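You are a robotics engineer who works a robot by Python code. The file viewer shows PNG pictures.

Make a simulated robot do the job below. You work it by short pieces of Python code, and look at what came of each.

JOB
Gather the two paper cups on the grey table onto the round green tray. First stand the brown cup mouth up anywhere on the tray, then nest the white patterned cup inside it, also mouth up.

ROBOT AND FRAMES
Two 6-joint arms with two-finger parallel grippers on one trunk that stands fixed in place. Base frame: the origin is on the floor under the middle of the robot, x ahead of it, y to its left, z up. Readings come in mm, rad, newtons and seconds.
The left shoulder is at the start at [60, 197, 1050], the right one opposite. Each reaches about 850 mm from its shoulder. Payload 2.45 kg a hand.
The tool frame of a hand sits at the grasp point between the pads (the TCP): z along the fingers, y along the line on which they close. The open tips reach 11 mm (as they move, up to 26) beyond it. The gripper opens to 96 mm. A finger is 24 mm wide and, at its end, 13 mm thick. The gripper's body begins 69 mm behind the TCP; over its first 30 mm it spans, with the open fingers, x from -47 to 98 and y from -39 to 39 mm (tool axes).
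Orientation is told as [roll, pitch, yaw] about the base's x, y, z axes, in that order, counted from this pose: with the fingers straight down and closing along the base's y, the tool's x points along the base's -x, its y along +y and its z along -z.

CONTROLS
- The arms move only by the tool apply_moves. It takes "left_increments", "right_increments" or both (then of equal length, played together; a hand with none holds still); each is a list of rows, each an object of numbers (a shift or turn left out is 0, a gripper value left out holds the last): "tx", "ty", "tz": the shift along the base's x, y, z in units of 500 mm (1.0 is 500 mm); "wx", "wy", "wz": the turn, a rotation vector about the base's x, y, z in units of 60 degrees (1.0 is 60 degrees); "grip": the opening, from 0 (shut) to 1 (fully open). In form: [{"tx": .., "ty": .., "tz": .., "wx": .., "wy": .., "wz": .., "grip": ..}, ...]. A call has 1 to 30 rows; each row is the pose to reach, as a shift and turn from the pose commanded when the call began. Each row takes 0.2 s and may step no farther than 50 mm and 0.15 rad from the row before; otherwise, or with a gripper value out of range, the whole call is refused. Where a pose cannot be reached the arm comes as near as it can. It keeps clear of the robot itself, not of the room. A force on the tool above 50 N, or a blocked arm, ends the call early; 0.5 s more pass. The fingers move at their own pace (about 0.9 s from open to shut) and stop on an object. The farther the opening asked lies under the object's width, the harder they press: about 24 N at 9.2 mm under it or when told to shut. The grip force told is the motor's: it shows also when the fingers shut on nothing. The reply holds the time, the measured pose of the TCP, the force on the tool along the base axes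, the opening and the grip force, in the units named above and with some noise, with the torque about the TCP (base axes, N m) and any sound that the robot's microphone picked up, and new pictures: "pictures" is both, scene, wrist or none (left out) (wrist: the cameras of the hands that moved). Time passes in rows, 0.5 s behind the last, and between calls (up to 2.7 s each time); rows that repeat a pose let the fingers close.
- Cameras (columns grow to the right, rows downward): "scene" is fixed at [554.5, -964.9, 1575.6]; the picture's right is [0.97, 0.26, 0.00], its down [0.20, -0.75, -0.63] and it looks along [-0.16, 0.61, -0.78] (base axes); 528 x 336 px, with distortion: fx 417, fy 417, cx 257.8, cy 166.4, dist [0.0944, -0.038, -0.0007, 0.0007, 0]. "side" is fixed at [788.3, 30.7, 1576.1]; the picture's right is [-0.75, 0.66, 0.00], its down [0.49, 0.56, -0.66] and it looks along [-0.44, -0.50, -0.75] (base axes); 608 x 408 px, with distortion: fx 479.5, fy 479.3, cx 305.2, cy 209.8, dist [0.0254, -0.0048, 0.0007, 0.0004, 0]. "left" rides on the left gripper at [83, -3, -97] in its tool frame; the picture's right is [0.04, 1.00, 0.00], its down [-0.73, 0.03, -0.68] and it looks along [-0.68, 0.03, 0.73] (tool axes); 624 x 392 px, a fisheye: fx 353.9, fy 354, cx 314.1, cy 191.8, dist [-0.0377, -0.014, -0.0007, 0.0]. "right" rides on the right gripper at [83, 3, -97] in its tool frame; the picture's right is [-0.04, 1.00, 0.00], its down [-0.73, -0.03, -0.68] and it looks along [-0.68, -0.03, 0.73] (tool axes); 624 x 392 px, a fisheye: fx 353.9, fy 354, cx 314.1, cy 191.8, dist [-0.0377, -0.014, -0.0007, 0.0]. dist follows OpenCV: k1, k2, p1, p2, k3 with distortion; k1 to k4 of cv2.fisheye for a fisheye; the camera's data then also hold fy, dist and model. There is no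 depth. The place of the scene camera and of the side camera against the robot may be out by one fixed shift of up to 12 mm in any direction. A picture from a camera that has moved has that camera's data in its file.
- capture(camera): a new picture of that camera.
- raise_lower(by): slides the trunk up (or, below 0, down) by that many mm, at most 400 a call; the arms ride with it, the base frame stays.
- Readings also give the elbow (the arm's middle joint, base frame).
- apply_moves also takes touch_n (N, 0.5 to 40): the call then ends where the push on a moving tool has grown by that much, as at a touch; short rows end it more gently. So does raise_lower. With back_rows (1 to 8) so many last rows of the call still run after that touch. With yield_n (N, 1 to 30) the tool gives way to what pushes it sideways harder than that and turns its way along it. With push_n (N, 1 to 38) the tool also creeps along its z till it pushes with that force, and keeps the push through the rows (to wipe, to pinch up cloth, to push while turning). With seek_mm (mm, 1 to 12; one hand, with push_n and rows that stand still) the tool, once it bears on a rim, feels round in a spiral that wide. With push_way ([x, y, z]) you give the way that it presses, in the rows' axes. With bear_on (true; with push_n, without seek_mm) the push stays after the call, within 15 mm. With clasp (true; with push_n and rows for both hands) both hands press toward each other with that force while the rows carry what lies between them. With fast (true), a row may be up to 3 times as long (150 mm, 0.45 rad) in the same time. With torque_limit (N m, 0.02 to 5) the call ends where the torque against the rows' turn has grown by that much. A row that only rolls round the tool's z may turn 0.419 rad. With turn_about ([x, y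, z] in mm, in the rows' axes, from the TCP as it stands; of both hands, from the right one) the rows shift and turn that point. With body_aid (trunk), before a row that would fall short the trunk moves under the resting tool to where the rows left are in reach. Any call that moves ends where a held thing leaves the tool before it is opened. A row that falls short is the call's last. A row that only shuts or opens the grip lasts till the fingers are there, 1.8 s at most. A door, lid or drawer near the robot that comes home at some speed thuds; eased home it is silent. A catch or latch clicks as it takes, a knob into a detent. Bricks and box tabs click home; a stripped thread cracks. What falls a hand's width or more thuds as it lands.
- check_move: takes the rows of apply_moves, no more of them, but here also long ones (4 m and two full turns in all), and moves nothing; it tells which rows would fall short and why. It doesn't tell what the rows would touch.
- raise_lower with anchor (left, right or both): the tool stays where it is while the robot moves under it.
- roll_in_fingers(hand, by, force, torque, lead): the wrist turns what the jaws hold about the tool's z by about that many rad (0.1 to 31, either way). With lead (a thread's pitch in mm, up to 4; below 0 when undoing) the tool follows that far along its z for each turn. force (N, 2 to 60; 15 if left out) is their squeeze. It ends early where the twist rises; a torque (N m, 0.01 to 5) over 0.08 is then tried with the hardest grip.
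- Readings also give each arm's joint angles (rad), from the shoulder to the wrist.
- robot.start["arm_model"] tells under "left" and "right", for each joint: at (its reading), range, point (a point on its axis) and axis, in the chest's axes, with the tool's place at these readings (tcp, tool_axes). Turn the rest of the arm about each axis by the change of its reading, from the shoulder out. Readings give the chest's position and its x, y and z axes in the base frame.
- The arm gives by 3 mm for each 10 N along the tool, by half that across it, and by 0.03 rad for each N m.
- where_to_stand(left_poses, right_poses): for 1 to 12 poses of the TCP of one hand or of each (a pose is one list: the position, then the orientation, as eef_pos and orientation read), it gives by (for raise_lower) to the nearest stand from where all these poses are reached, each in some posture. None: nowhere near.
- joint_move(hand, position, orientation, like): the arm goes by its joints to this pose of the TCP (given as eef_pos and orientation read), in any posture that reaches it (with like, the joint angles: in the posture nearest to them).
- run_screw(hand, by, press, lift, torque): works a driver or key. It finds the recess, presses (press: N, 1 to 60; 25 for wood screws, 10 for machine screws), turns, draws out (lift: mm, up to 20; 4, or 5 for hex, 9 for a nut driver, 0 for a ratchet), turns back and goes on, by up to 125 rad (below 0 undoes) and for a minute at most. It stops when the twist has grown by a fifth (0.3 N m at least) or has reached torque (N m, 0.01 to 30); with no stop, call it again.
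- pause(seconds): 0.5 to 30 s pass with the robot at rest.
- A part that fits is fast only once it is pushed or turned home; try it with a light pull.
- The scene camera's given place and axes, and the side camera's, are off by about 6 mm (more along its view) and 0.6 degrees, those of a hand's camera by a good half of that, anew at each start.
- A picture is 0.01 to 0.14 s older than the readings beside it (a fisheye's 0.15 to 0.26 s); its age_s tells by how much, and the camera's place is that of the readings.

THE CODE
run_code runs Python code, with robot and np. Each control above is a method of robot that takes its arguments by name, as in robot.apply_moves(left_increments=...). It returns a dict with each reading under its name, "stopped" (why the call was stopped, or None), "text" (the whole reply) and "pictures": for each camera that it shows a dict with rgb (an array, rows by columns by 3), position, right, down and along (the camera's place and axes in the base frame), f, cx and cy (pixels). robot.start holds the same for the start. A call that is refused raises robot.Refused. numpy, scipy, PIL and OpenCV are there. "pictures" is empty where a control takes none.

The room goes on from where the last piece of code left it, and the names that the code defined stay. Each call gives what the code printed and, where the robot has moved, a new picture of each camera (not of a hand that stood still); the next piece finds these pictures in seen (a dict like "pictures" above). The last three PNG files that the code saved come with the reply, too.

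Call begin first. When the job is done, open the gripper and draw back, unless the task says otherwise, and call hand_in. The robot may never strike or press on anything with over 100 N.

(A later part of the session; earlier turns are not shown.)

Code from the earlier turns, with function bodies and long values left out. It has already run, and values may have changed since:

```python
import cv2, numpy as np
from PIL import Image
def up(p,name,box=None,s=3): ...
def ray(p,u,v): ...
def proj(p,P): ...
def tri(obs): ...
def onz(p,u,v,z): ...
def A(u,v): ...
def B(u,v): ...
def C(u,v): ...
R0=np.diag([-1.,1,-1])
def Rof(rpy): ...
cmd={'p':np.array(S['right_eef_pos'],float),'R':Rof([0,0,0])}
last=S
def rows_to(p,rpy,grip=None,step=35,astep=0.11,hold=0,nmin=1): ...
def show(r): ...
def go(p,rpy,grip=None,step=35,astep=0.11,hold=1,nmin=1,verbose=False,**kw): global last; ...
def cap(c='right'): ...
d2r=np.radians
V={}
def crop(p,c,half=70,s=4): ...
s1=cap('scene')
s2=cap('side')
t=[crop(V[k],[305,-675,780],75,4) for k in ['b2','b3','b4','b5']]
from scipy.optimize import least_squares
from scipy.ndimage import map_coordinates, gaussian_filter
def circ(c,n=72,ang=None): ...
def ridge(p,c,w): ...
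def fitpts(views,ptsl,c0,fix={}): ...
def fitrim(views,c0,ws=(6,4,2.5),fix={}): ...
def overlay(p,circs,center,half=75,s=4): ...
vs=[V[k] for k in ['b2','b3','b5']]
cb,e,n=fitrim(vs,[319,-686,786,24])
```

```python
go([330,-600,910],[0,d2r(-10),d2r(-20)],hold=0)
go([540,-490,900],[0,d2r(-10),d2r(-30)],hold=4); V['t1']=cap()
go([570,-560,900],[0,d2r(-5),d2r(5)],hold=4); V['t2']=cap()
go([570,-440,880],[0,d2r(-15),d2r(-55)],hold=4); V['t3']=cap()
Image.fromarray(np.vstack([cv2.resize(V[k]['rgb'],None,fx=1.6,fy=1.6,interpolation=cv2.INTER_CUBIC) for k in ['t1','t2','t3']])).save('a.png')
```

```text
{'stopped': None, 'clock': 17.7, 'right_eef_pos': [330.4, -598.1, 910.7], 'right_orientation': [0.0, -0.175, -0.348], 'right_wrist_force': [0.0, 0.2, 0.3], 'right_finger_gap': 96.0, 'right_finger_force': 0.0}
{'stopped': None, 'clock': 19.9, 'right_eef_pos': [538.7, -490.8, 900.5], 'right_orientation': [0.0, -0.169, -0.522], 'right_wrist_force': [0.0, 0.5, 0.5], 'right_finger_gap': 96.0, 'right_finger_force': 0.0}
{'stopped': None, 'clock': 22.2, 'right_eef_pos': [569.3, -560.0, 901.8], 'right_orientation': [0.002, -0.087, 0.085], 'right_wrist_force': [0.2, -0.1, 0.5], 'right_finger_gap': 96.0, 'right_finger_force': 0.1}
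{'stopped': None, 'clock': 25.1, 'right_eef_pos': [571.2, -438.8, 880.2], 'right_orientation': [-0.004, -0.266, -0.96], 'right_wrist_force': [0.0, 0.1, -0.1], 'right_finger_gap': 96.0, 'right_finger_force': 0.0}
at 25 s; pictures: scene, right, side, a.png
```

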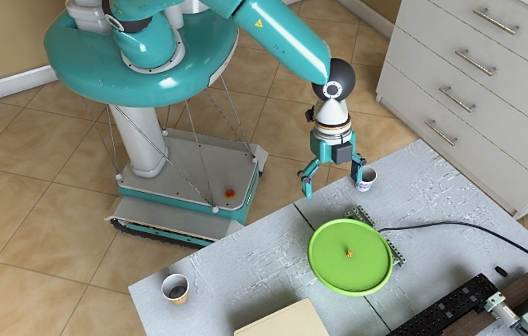

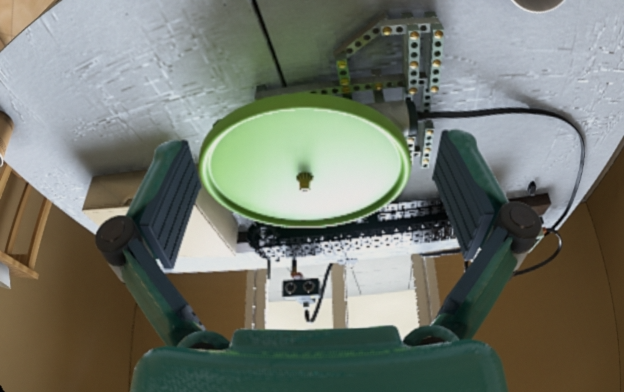

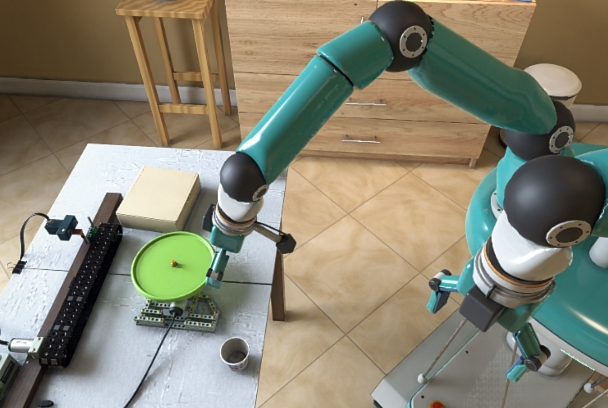

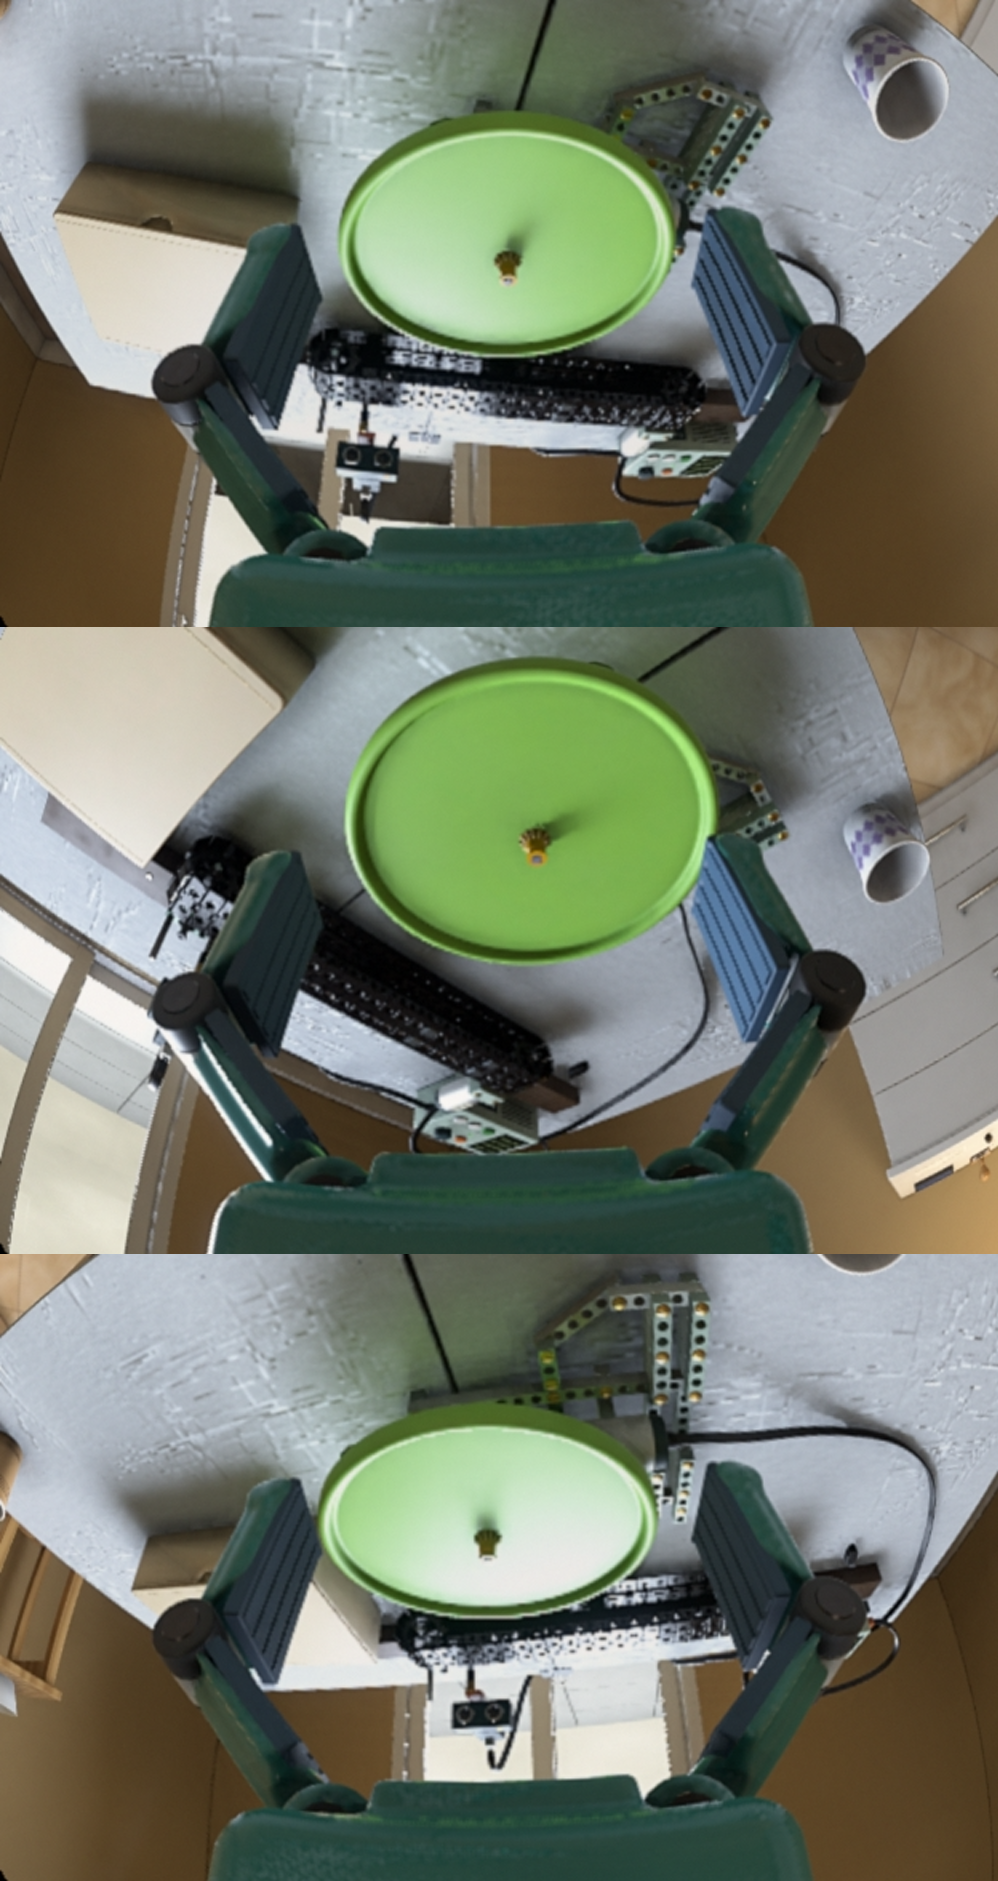

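```python
def T(k,u,v):
    i=['t1','t2','t3'].index(k); return (V[k],(u+.5)/1.6-.5,(v-627*i+.5)/1.6-.5)
print('pin top',tri([T('t1',508,280),T('t2',537,859),T('t3',488,1556)]))
print('pin base',tri([T('t1',508,260),T('t2',535,839),T('t3',488,1538)]))
go([590,-315,880],[0,d2r(-15),d2r(-12)],hold=4); V['w1']=cap()
go([630,-325,870],[0,d2r(3),d2r(-12)],hold=4); V['w2']=cap()
go([610,-295,850],[0,d2r(-12),d2r(-50)],hold=4); V['w3']=cap()
t=[crop(V[k],[640,-325,775],80,3) for k in ['w1','w2','w3']]
print([x[1] for x in t])
Image.fromarray(np.hstack([x[0] for x in t])).save('a.png')
t=[crop(V[k],[630,-543,790],135,3) for k in ['t1','t2']]
print([x[1] for x in t])
Image.fromarray(np.hstack([x[0] for x in t])).save('b.png')
```

```text
pin top (array([ 629.4, -544.3,  808.5]), [1.1, 0.9, 1.2])
pin base (array([ 628.9, -544.3,  797. ]), [0.4, 0.2, 0.3])
{'stopped': None, 'clock': 27.4, 'right_eef_pos': [589.8, -315.2, 878.6], 'right_orientation': [-0.003, -0.261, -0.209], 'right_wrist_force': [0.2, 0.1, -0.6], 'right_finger_gap': 96.0, 'right_finger_force': 0.1}
{'stopped': None, 'clock': 29.0, 'right_eef_pos': [628.5, -325.1, 869.5], 'right_orientation': [0.0, 0.052, -0.209], 'right_wrist_force': [1.0, 0.2, -0.2], 'right_finger_gap': 96.0, 'right_finger_force': 0.1}
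{'stopped': None, 'clock': 31.3, 'right_eef_pos': [608.7, -293.5, 850.7], 'right_orientation': [-0.001, -0.207, -0.868], 'right_wrist_force': [0.0, 0.1, -0.1], 'right_finger_gap': 96.0, 'right_finger_force': 0.1}
[(np.int64(238), np.int64(13)), (np.int64(240), np.int64(17)), (np.int64(243), np.int64(41))]
[(np.int64(185), np.int64(21)), (np.int64(200), np.int64(-7))]
at 31 s; pictures: scene, right, side, a.png, b.png
```

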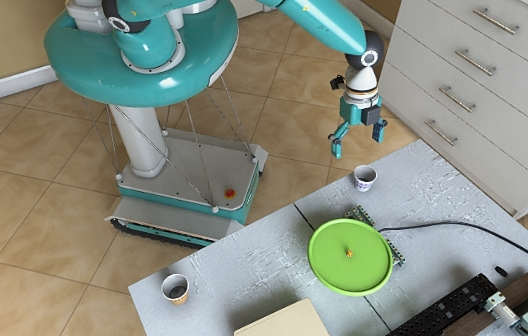

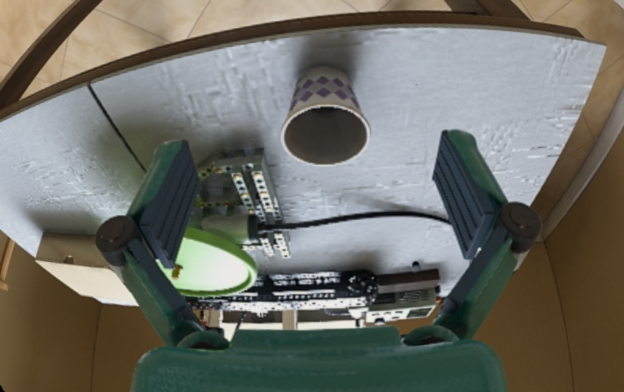

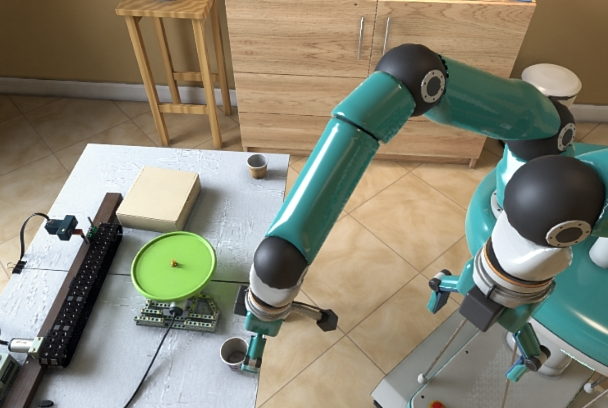

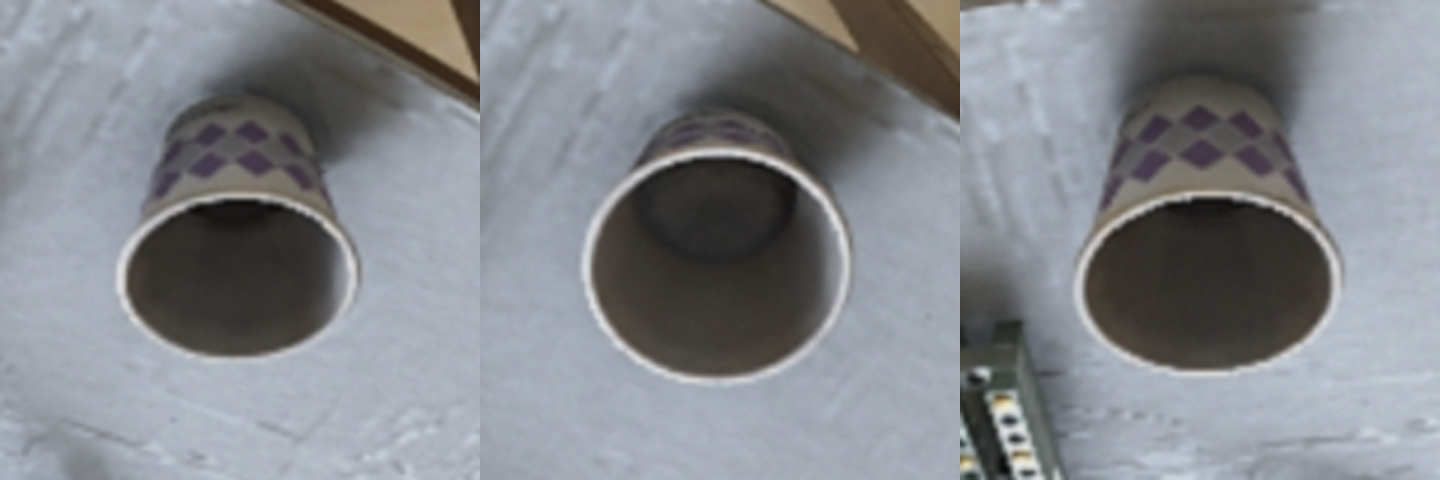

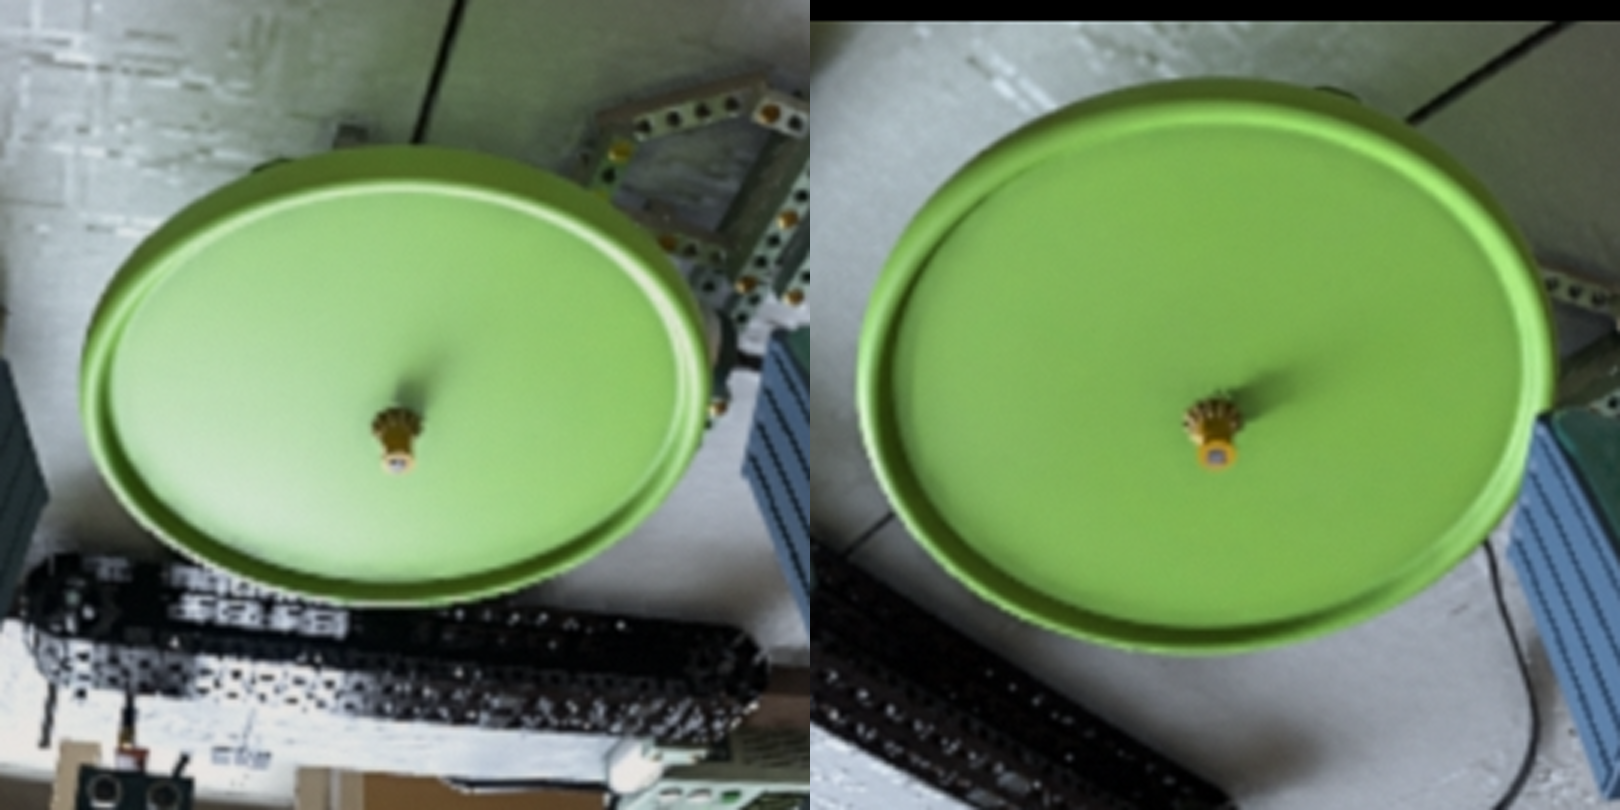

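```python
vs=[V[k] for k in ['w1','w2','w3']]
print(tri([(V['w1'],238+238/3,13+277/3),(V['w2'],240+238/3,17+267/3),(V['w3'],243+249/3,41+283/3)]))
cw,e,n=fitrim(vs,[640,-325,787,24.8]);print(cw,e,n)
for p in vs: print(fitrim([p],cw,fix={2:cw[2]}), fitrim([p],cw,fix={3:cw[3]}))
Image.fromarray(np.hstack([overlay(p,[cw,[cw[0],cw[1],737,18.5]],cw[:3]-[0,0,15],60,4) for p in vs])).save('a.png')
# tray floor edge
def U(k,u,v):
    return ((u+.5)/3-.5+185,(v+.5)/3-.5+21) if k=='t1' else ((u-810+.5)/3-.5+200,(v+.5)/3-.5-7)
p1=[U('t1',*q) for q in [(110,385),(135,460),(200,525),(300,568),(400,580),(500,568),(600,520),(660,450),(677,380),(130,305)]]
p2=[U('t2',*q) for q in [(893,370),(920,470),(1000,560),(1100,612),(1200,627),(1320,608),(1440,545),(1505,455),(1522,360),(1490,260),(925,255)]]
ct,e=fitpts([V['t1'],V['t2']],[p1,p2],[629,-544,795,70]);print('tray floor',ct,e)
Image.fromarray(np.hstack([overlay(V[k],[ct],[630,-543,790],135,3) for k in ['t1','t2']])).save('b.png')
go([590,-295,900],[0,d2r(-12),d2r(-40)],hold=1)
G={}
for g in [1.0,0.54,0.25,0.0]:
    r=go(cmd['p'],[0,d2r(-12),d2r(-40)],grip=g,hold=5); G[g]=(cap(),r)
Image.fromarray(np.vstack([np.hstack([cv2.resize(G[g][0]['rgb'][60:340,140:500],None,fx=2,fy=2,interpolation=cv2.INTER_CUBIC) for g in gg]) for gg in [(1.0,0.54),(0.25,0.0)]])).save('c.png')
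go(cmd['p'],[0,d2r(-12),d2r(-40)],grip=1,hold=3)
```

```text
(array([ 641.9, -325.6,  784.5]), [0.2, 0.6, 0.7])
[ 641.47 -326.1   786.65   24.75] 0.3 [72, 72, 72]
(array([ 641.39, -326.25,  786.65,   24.65]), np.float64(0.11), [72]) (array([ 642.  , -326.39,  786.01,   24.75]), np.float64(0.1), [72])
(array([ 640.93, -326.03,  786.65,   24.89]), np.float64(0.06), [72]) (array([ 640.44, -325.92,  787.68,   24.75]), np.float64(0.06), [72])
(array([ 642.29, -325.97,  786.65,   24.72]), np.float64(0.12), [72]) (array([ 642.38, -326.07,  786.52,   24.75]), np.float64(0.12), [72])
tray floor [ 627.96062587 -544.31810723  796.27233555   73.00651398] 0.8622972238653404
{'stopped': None, 'clock': 32.4, 'right_eef_pos': [589.6, -291.7, 901.7], 'right_orientation': [0.003, -0.213, -0.695], 'right_wrist_force': [-0.3, 0.5, 0.0], 'right_finger_gap': 96.0, 'right_finger_force': 0.1}
{'stopped': None, 'clock': 33.7, 'right_eef_pos': [589.5, -292.0, 901.8], 'right_orientation': [0.005, -0.213, -0.697], 'right_wrist_force': [-0.2, 0.8, -0.5], 'right_finger_gap': 96.0, 'right_finger_force': 0.1}
{'stopped': None, 'clock': 35.7, 'right_eef_pos': [588.5, -292.5, 901.1], 'right_orientation': [0.003, -0.211, -0.697], 'right_wrist_force': [-0.3, 0.0, -0.6], 'right_finger_gap': 51.6, 'right_finger_force': 0.1}
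{'stopped': None, 'clock': 37.5, 'right_eef_pos': [590.0, -292.3, 900.2], 'right_orientation': [0.003, -0.211, -0.697], 'right_wrist_force': [-0.4, 0.0, -0.2], 'right_finger_gap': 23.7, 'right_finger_force': 0.0}
{'stopped': None, 'clock': 39.3, 'right_eef_pos': [589.6, -292.6, 900.2], 'right_orientation': [-0.001, -0.21, -0.697], 'right_wrist_force': [-0.1, 0.3, -0.5], 'right_finger_gap': 0.0, 'right_finger_force': 19.3}
{'stopped': None, 'clock': 41.3, 'right_eef_pos': [589.6, -292.4, 899.9], 'right_orientation': [0.0, -0.206, -0.698], 'right_wrist_force': [0.0, -0.5, -0.1], 'right_finger_gap': 96.0, 'right_finger_force': 0.0}
at 41 s; pictures: scene, right, side, a.png, b.png, c.png
```

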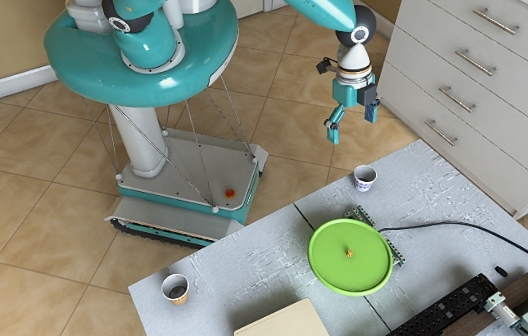

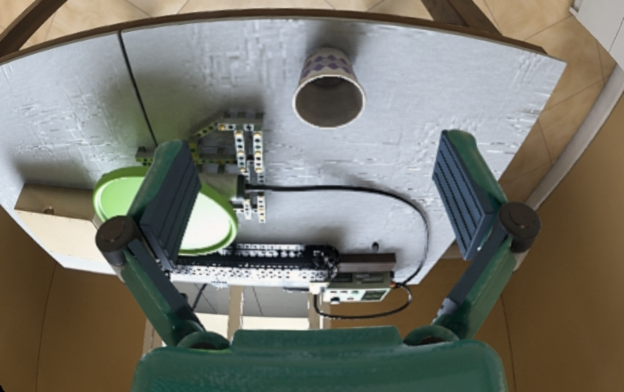

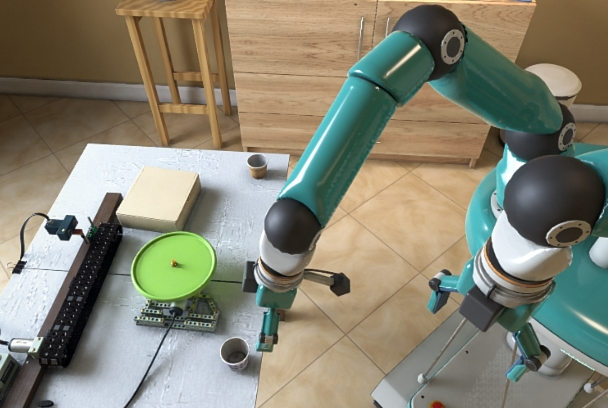

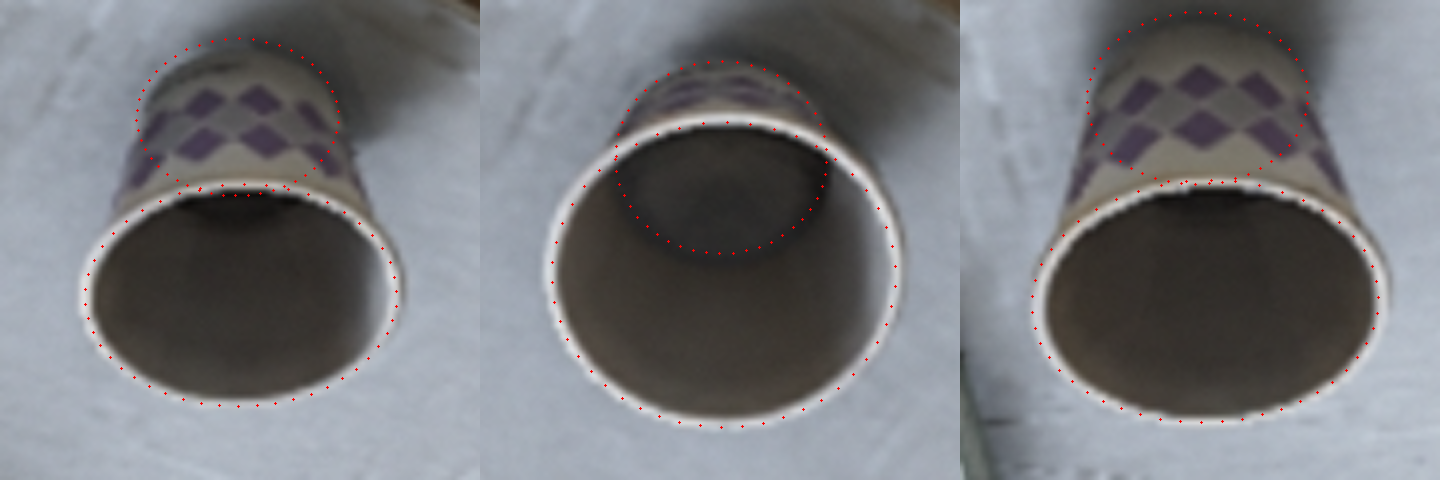

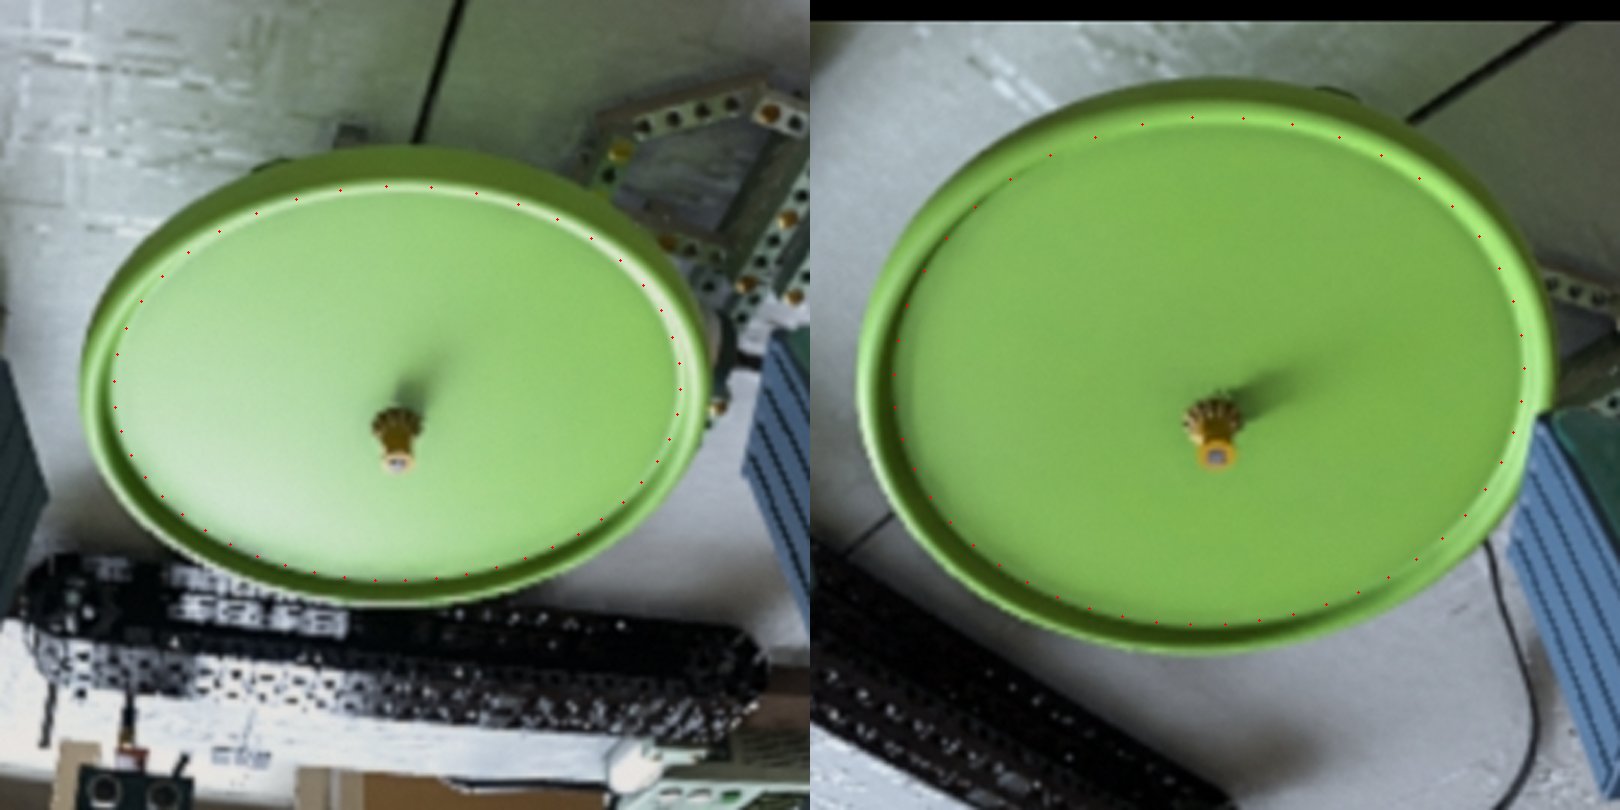

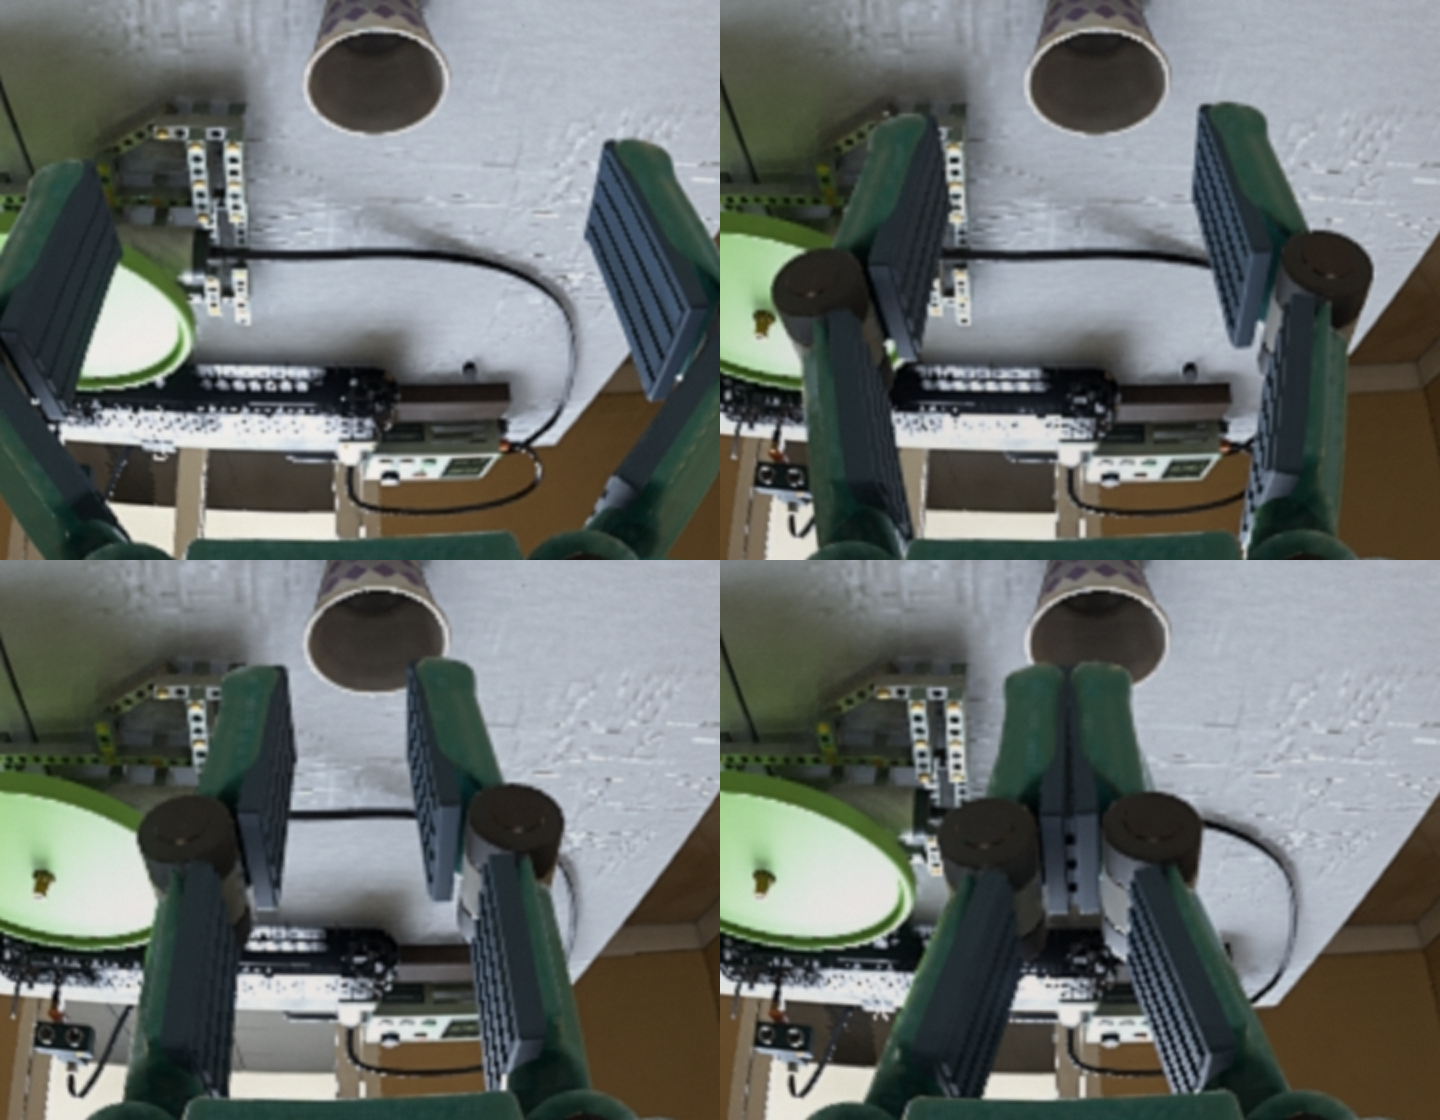

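```python
def toolpose(r): return np.array(r['right_eef_pos'],float), Rof(r['right_orientation']).as_matrix()@R0
def ony(g,u,v,y):
    p,r=G[g]; t,R=toolpose(r)
    o,d=ray(p,140+(u+.5)/2-.5,60+(v+.5)/2-.5); o=R.T@(o-t); d=R.T@d
    return (o+d*(y-o[1])/d[1]).round(1)
for q in [(606,143),(585,237),(688,308),(650,400)]: print(1.0,ony(1.0,*q,48))
for q in [(94,163),(122,256),(15,335),(66,417)]: print(1.0,ony(1.0,*q,-48))
for q in [(1201,106),(1192,190),(1252,255),(1238,345)]: print(.54,ony(.54,q[0]-720,q[1],25.8))
for q in [(935,118),(943,205),(889,266),(918,356)]: print(.54,ony(.54,q[0]-720,q[1],-25.8))
def onx(g,u,v,x):
    p,r=G[g]; t,R=toolpose(r)
    o,d=ray(p,140+(u+.5)/2-.5,60+(v+.5)/2-.5); o=R.T@(o-t); d=R.T@d
    return (o+d*(x-o[0])/d[0]).round(1)
print(onx(1.0,606,143,11),onx(1.0,94,163,11),onx(.54,1201-720,106,11),onx(.54,935-720,116,11),onx(0.0,1069-720,665-560,11))
```

```text
1.0 [11.7 48.  15. ]
1.0 [-12.6  48.   15.7]
1.0 [ 13.   48.  -29.8]
1.0 [ -8.6  48.  -30.2]
1.0 [ 14.8 -48.    9.1]
1.0 [ -8.  -48.    8.7]
1.0 [ 15.4 -48.  -33.9]
1.0 [ -6.2 -48.  -32.6]
0.54 [11.8 25.8 26.4]
0.54 [-11.2  25.8  29.3]
0.54 [ 15.6  25.8 -21.9]
0.54 [ -2.1  25.8 -23.4]
0.54 [ 14.5 -25.8  20.6]
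0.54 [ -2.  -25.8  14.6]
0.54 [ 15.8 -25.8 -22.4]
0.54 [ -5.3 -25.8 -21.3]
[11.  48.4 16. ] [ 11.  -50.8  14.9] [11.  26.1 27.8] [ 11.  -27.4  27.4] [11.  -0.4 28.3]
at 41 s; pictures: none, as the robot has not moved
```

```python
def Rt(rpy): return Rof(rpy).as_matrix()@R0
ob=[0,d2r(-15),d2r(-60)]
go([400,-600,900],ob,hold=0)
gp=cb[:3]-Rt(ob)@np.array([0,0,8.])
r=go(gp+[0,0,55],ob,hold=4)
p=cap(); V['b6']=p
c,e,n=fitrim([p],cb,fix={3:24.75});print(c,e,n)
Image.fromarray(overlay(p,[c],c[:3]-[0,0,10],100,3)).save('a.png')
```

```text
{'stopped': None, 'clock': 44.0, 'right_eef_pos': [397.0, -599.7, 900.0], 'right_orientation': [0.001, -0.26, -1.05], 'right_wrist_force': [0.3, -0.4, 0.9], 'right_finger_gap': 96.0, 'right_finger_force': 0.0}
{'stopped': None, 'clock': 45.6, 'right_eef_pos': [317.5, -685.8, 851.0], 'right_orientation': [-0.001, -0.261, -1.049], 'right_wrist_force': [0.1, -0.8, 0.8], 'right_finger_gap': 96.0, 'right_finger_force': 0.3}
[ 319.78 -687.94  788.1    24.75] 0.08 [72]
at 46 s; pictures: scene, right, side, a.png
```

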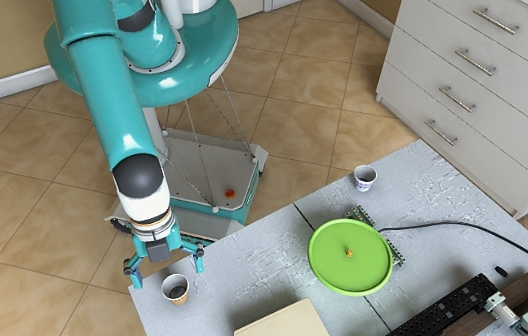

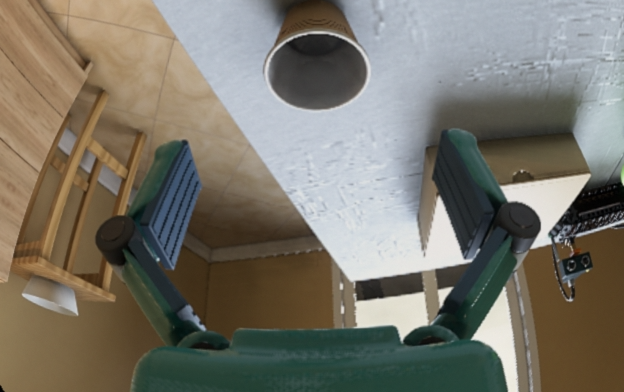

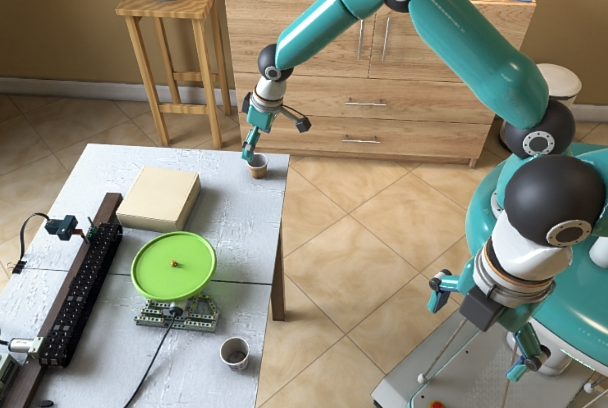

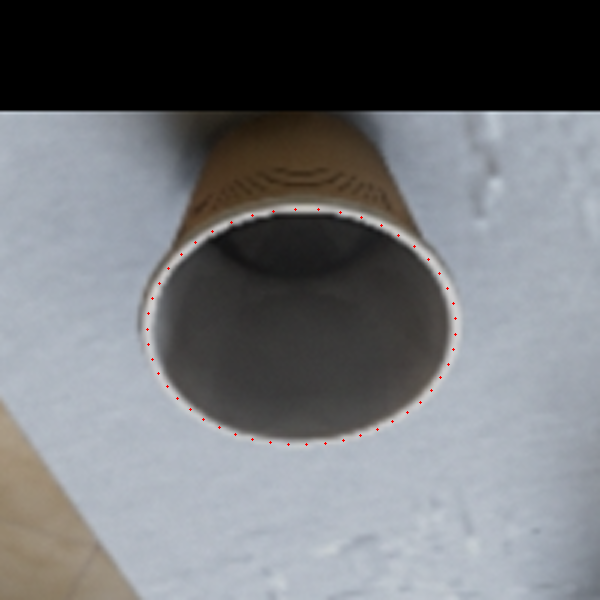

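```python
gp=np.array([319.8,-687.4,787.3])-Rt(ob)@np.array([1.5,-0.6,10.])
r=go(gp,ob,grip=0.75,step=12,hold=4)
p=cap(); V['b7']=p
c,e,n=fitrim([p],cb,fix={3:24.75});print(c,e,n)
t,R=toolpose(r); print('in tool',R.T@(c[:3]-t))
Image.fromarray(overlay(p,[c],c[:3]-[0,0,10],150,3)).save('a.png')
```

```text
{'stopped': None, 'clock': 47.5, 'right_eef_pos': [318.4, -685.6, 798.0], 'right_orientation': [-0.003, -0.261, -1.049], 'right_wrist_force': [-0.3, 0.7, 0.3], 'right_finger_gap': 71.5, 'right_finger_force': 0.1}
[ 320.64 -687.01  787.04   24.75] 0.12 [72]
in tool [ 0.56853864  1.27268602 11.18858052]
at 48 s; pictures: scene, right, side, a.png
```

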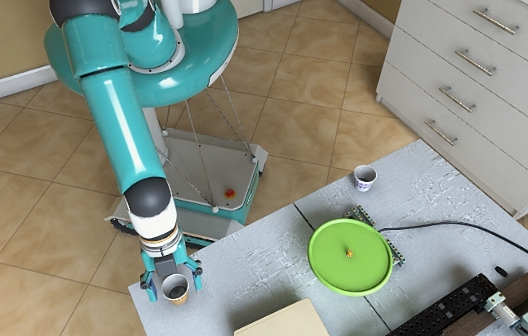

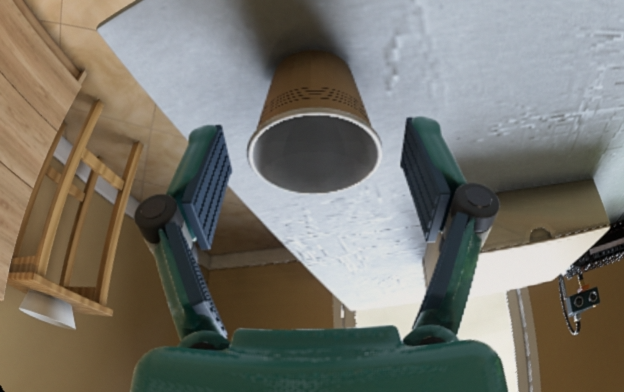

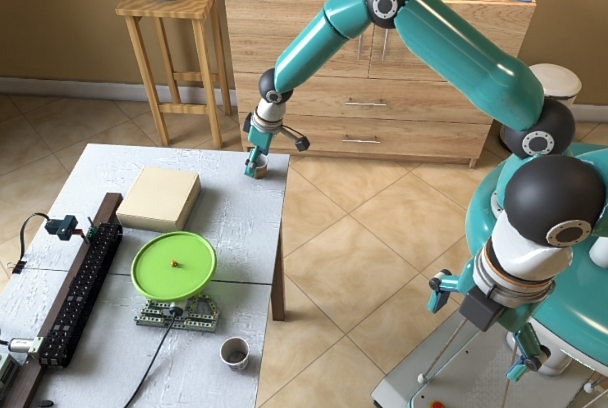

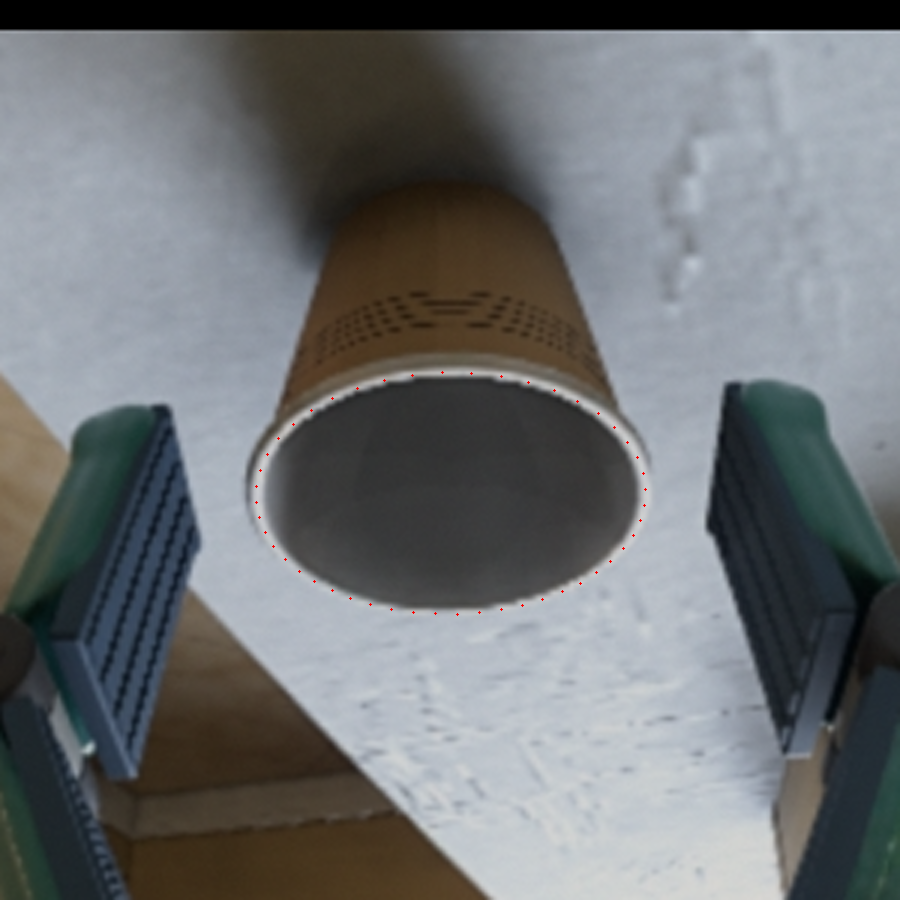

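```python
def grip_to(w0,w1,n=6,hold=4):
    global last
    rows=[{'grip':float(w/96)} for w in np.linspace(w0,w1,n+1)[1:]]+[{'grip':float(w1/96)}]*hold
    r=robot.apply_moves(right_increments=rows); last=r; show(r); return r
r=grip_to(72,49.0,n=5)
p=cap(); V['b8']=p
c,e,n=fitrim([p],c,fix={3:24.75});print(c,e,n)
t,R=toolpose(r); print('in tool',R.T@(c[:3]-t))
Image.fromarray(overlay(p,[c],c[:3]-[0,0,10],150,3)).save('a.png')
```

```text
{'stopped': None, 'clock': 50.9, 'right_eef_pos': [318.6, -685.5, 797.9], 'right_orientation': [-0.004, -0.258, -1.049], 'right_wrist_force': [0.5, -0.7, 0.3], 'right_finger_gap': 49.3, 'right_finger_force': 0.7}
[ 321.73 -690.39  785.47   24.75] 0.45 [72]
in tool [-2.43594899  0.33010384 13.49707687]
at 51 s; pictures: scene, right, side, a.png
```

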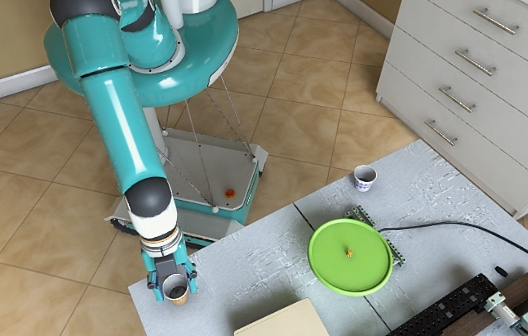

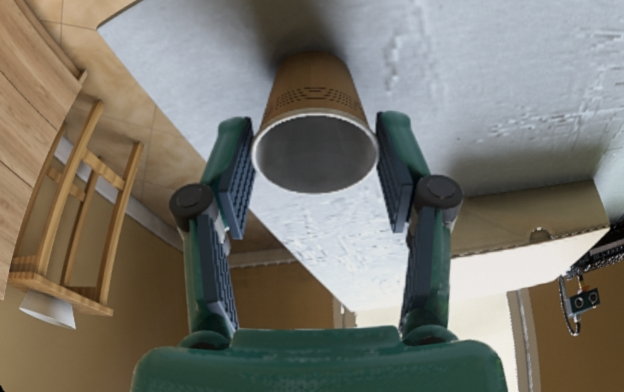

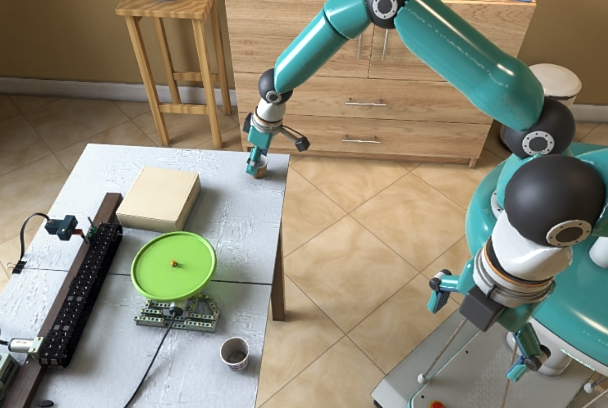

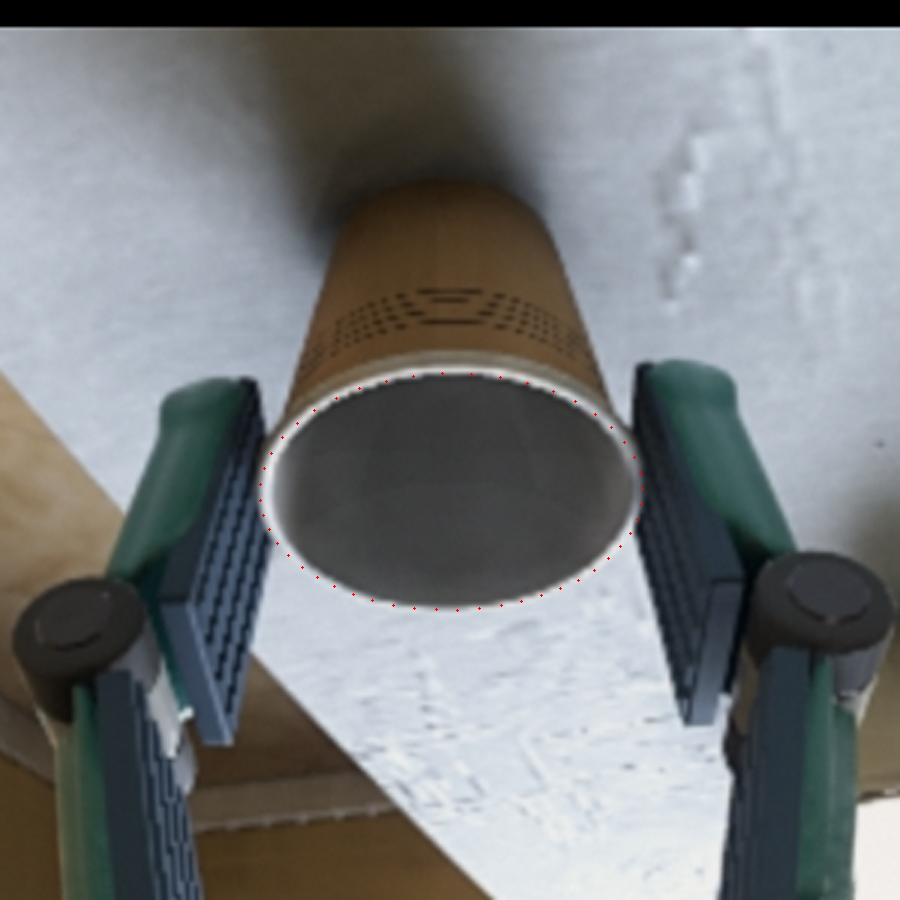

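```python
r=go(cmd['p']+[0,0,25],ob,step=6,hold=3)
p=cap(); V['b9']=p
def zoom(p,box=(200,20,430,250),s=3): return cv2.resize(p['rgb'][box[1]:box[3],box[0]:box[2]],None,fx=s,fy=s,interpolation=cv2.INTER_CUBIC)
Image.fromarray(np.hstack([zoom(V['b8']),zoom(p)])).save('a.png')
```

```text
{'stopped': None, 'clock': 52.6, 'right_eef_pos': [319.9, -685.4, 824.8], 'right_orientation': [-0.004, -0.258, -1.049], 'right_wrist_force': [-0.5, -0.5, -0.2], 'right_finger_gap': 49.3, 'right_finger_force': 1.0}
at 53 s; pictures: scene, right, side, a.png
```

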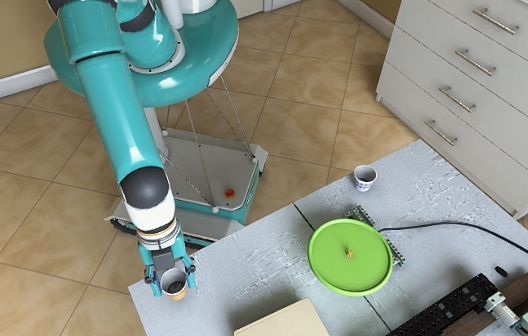

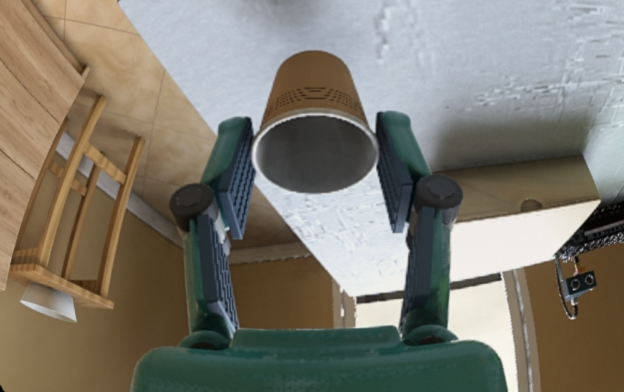

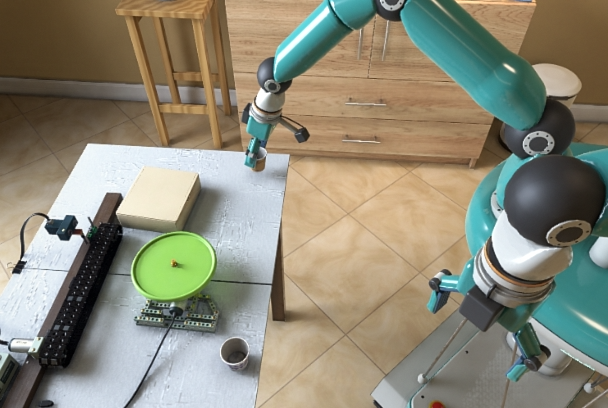

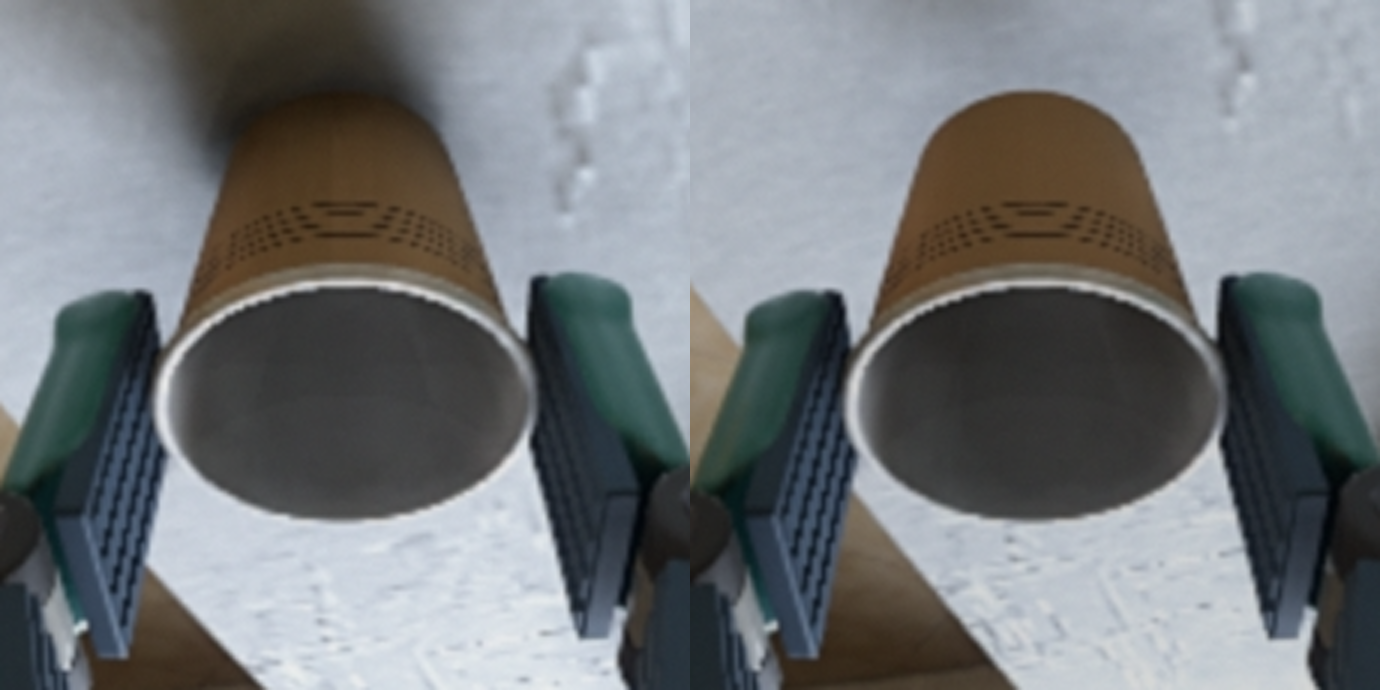

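```python
off=Rt(ob).T@(np.array([320.3,-687.3,787.2])-np.array([318.5,-685.6,798.0])); print(off)
ot=[0,d2r(-15),d2r(-31)]
spot=np.array([628.8,-544.3,0])+40*np.array([-np.cos(d2r(-31)),-np.sin(d2r(-31)),0])
tp=spot+[0,0,796+50]-Rt(ot)@off; print(spot,tp)
go([cmd['p'][0],cmd['p'][1],905],ob,step=14,hold=0)
r=go([tp[0],tp[1],905],ot,step=16,hold=2)
r=go([tp[0],tp[1],880],ot,step=8,hold=3)
p=cap(); V['b10']=p
Image.fromarray(np.hstack([zoom(V['b9']),zoom(p)])).save('a.png')
```

```text
[ 0.50383473  0.70884573 11.04598064]
[ 594.51330797 -523.698477      0.        ] [ 592.11481614 -523.08428082  856.8       ]
{'stopped': None, 'clock': 54.4, 'right_eef_pos': [320.0, -685.9, 907.1], 'right_orientation': [-0.004, -0.258, -1.049], 'right_wrist_force': [0.4, -0.2, 0.2], 'right_finger_gap': 49.3, 'right_finger_force': 0.3}
{'stopped': None, 'clock': 59.0, 'right_eef_pos': [591.9, -521.1, 906.1], 'right_orientation': [-0.002, -0.258, -0.545], 'right_wrist_force': [-0.4, 0.3, 0.1], 'right_finger_gap': 49.3, 'right_finger_force': 0.8}
{'stopped': None, 'clock': 60.4, 'right_eef_pos': [592.9, -522.6, 881.5], 'right_orientation': [0.0, -0.258, -0.545], 'right_wrist_force': [0.6, -0.5, -0.1], 'right_finger_gap': 49.3, 'right_finger_force': 0.5}
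at 60 s; pictures: scene, right, side, a.png
```

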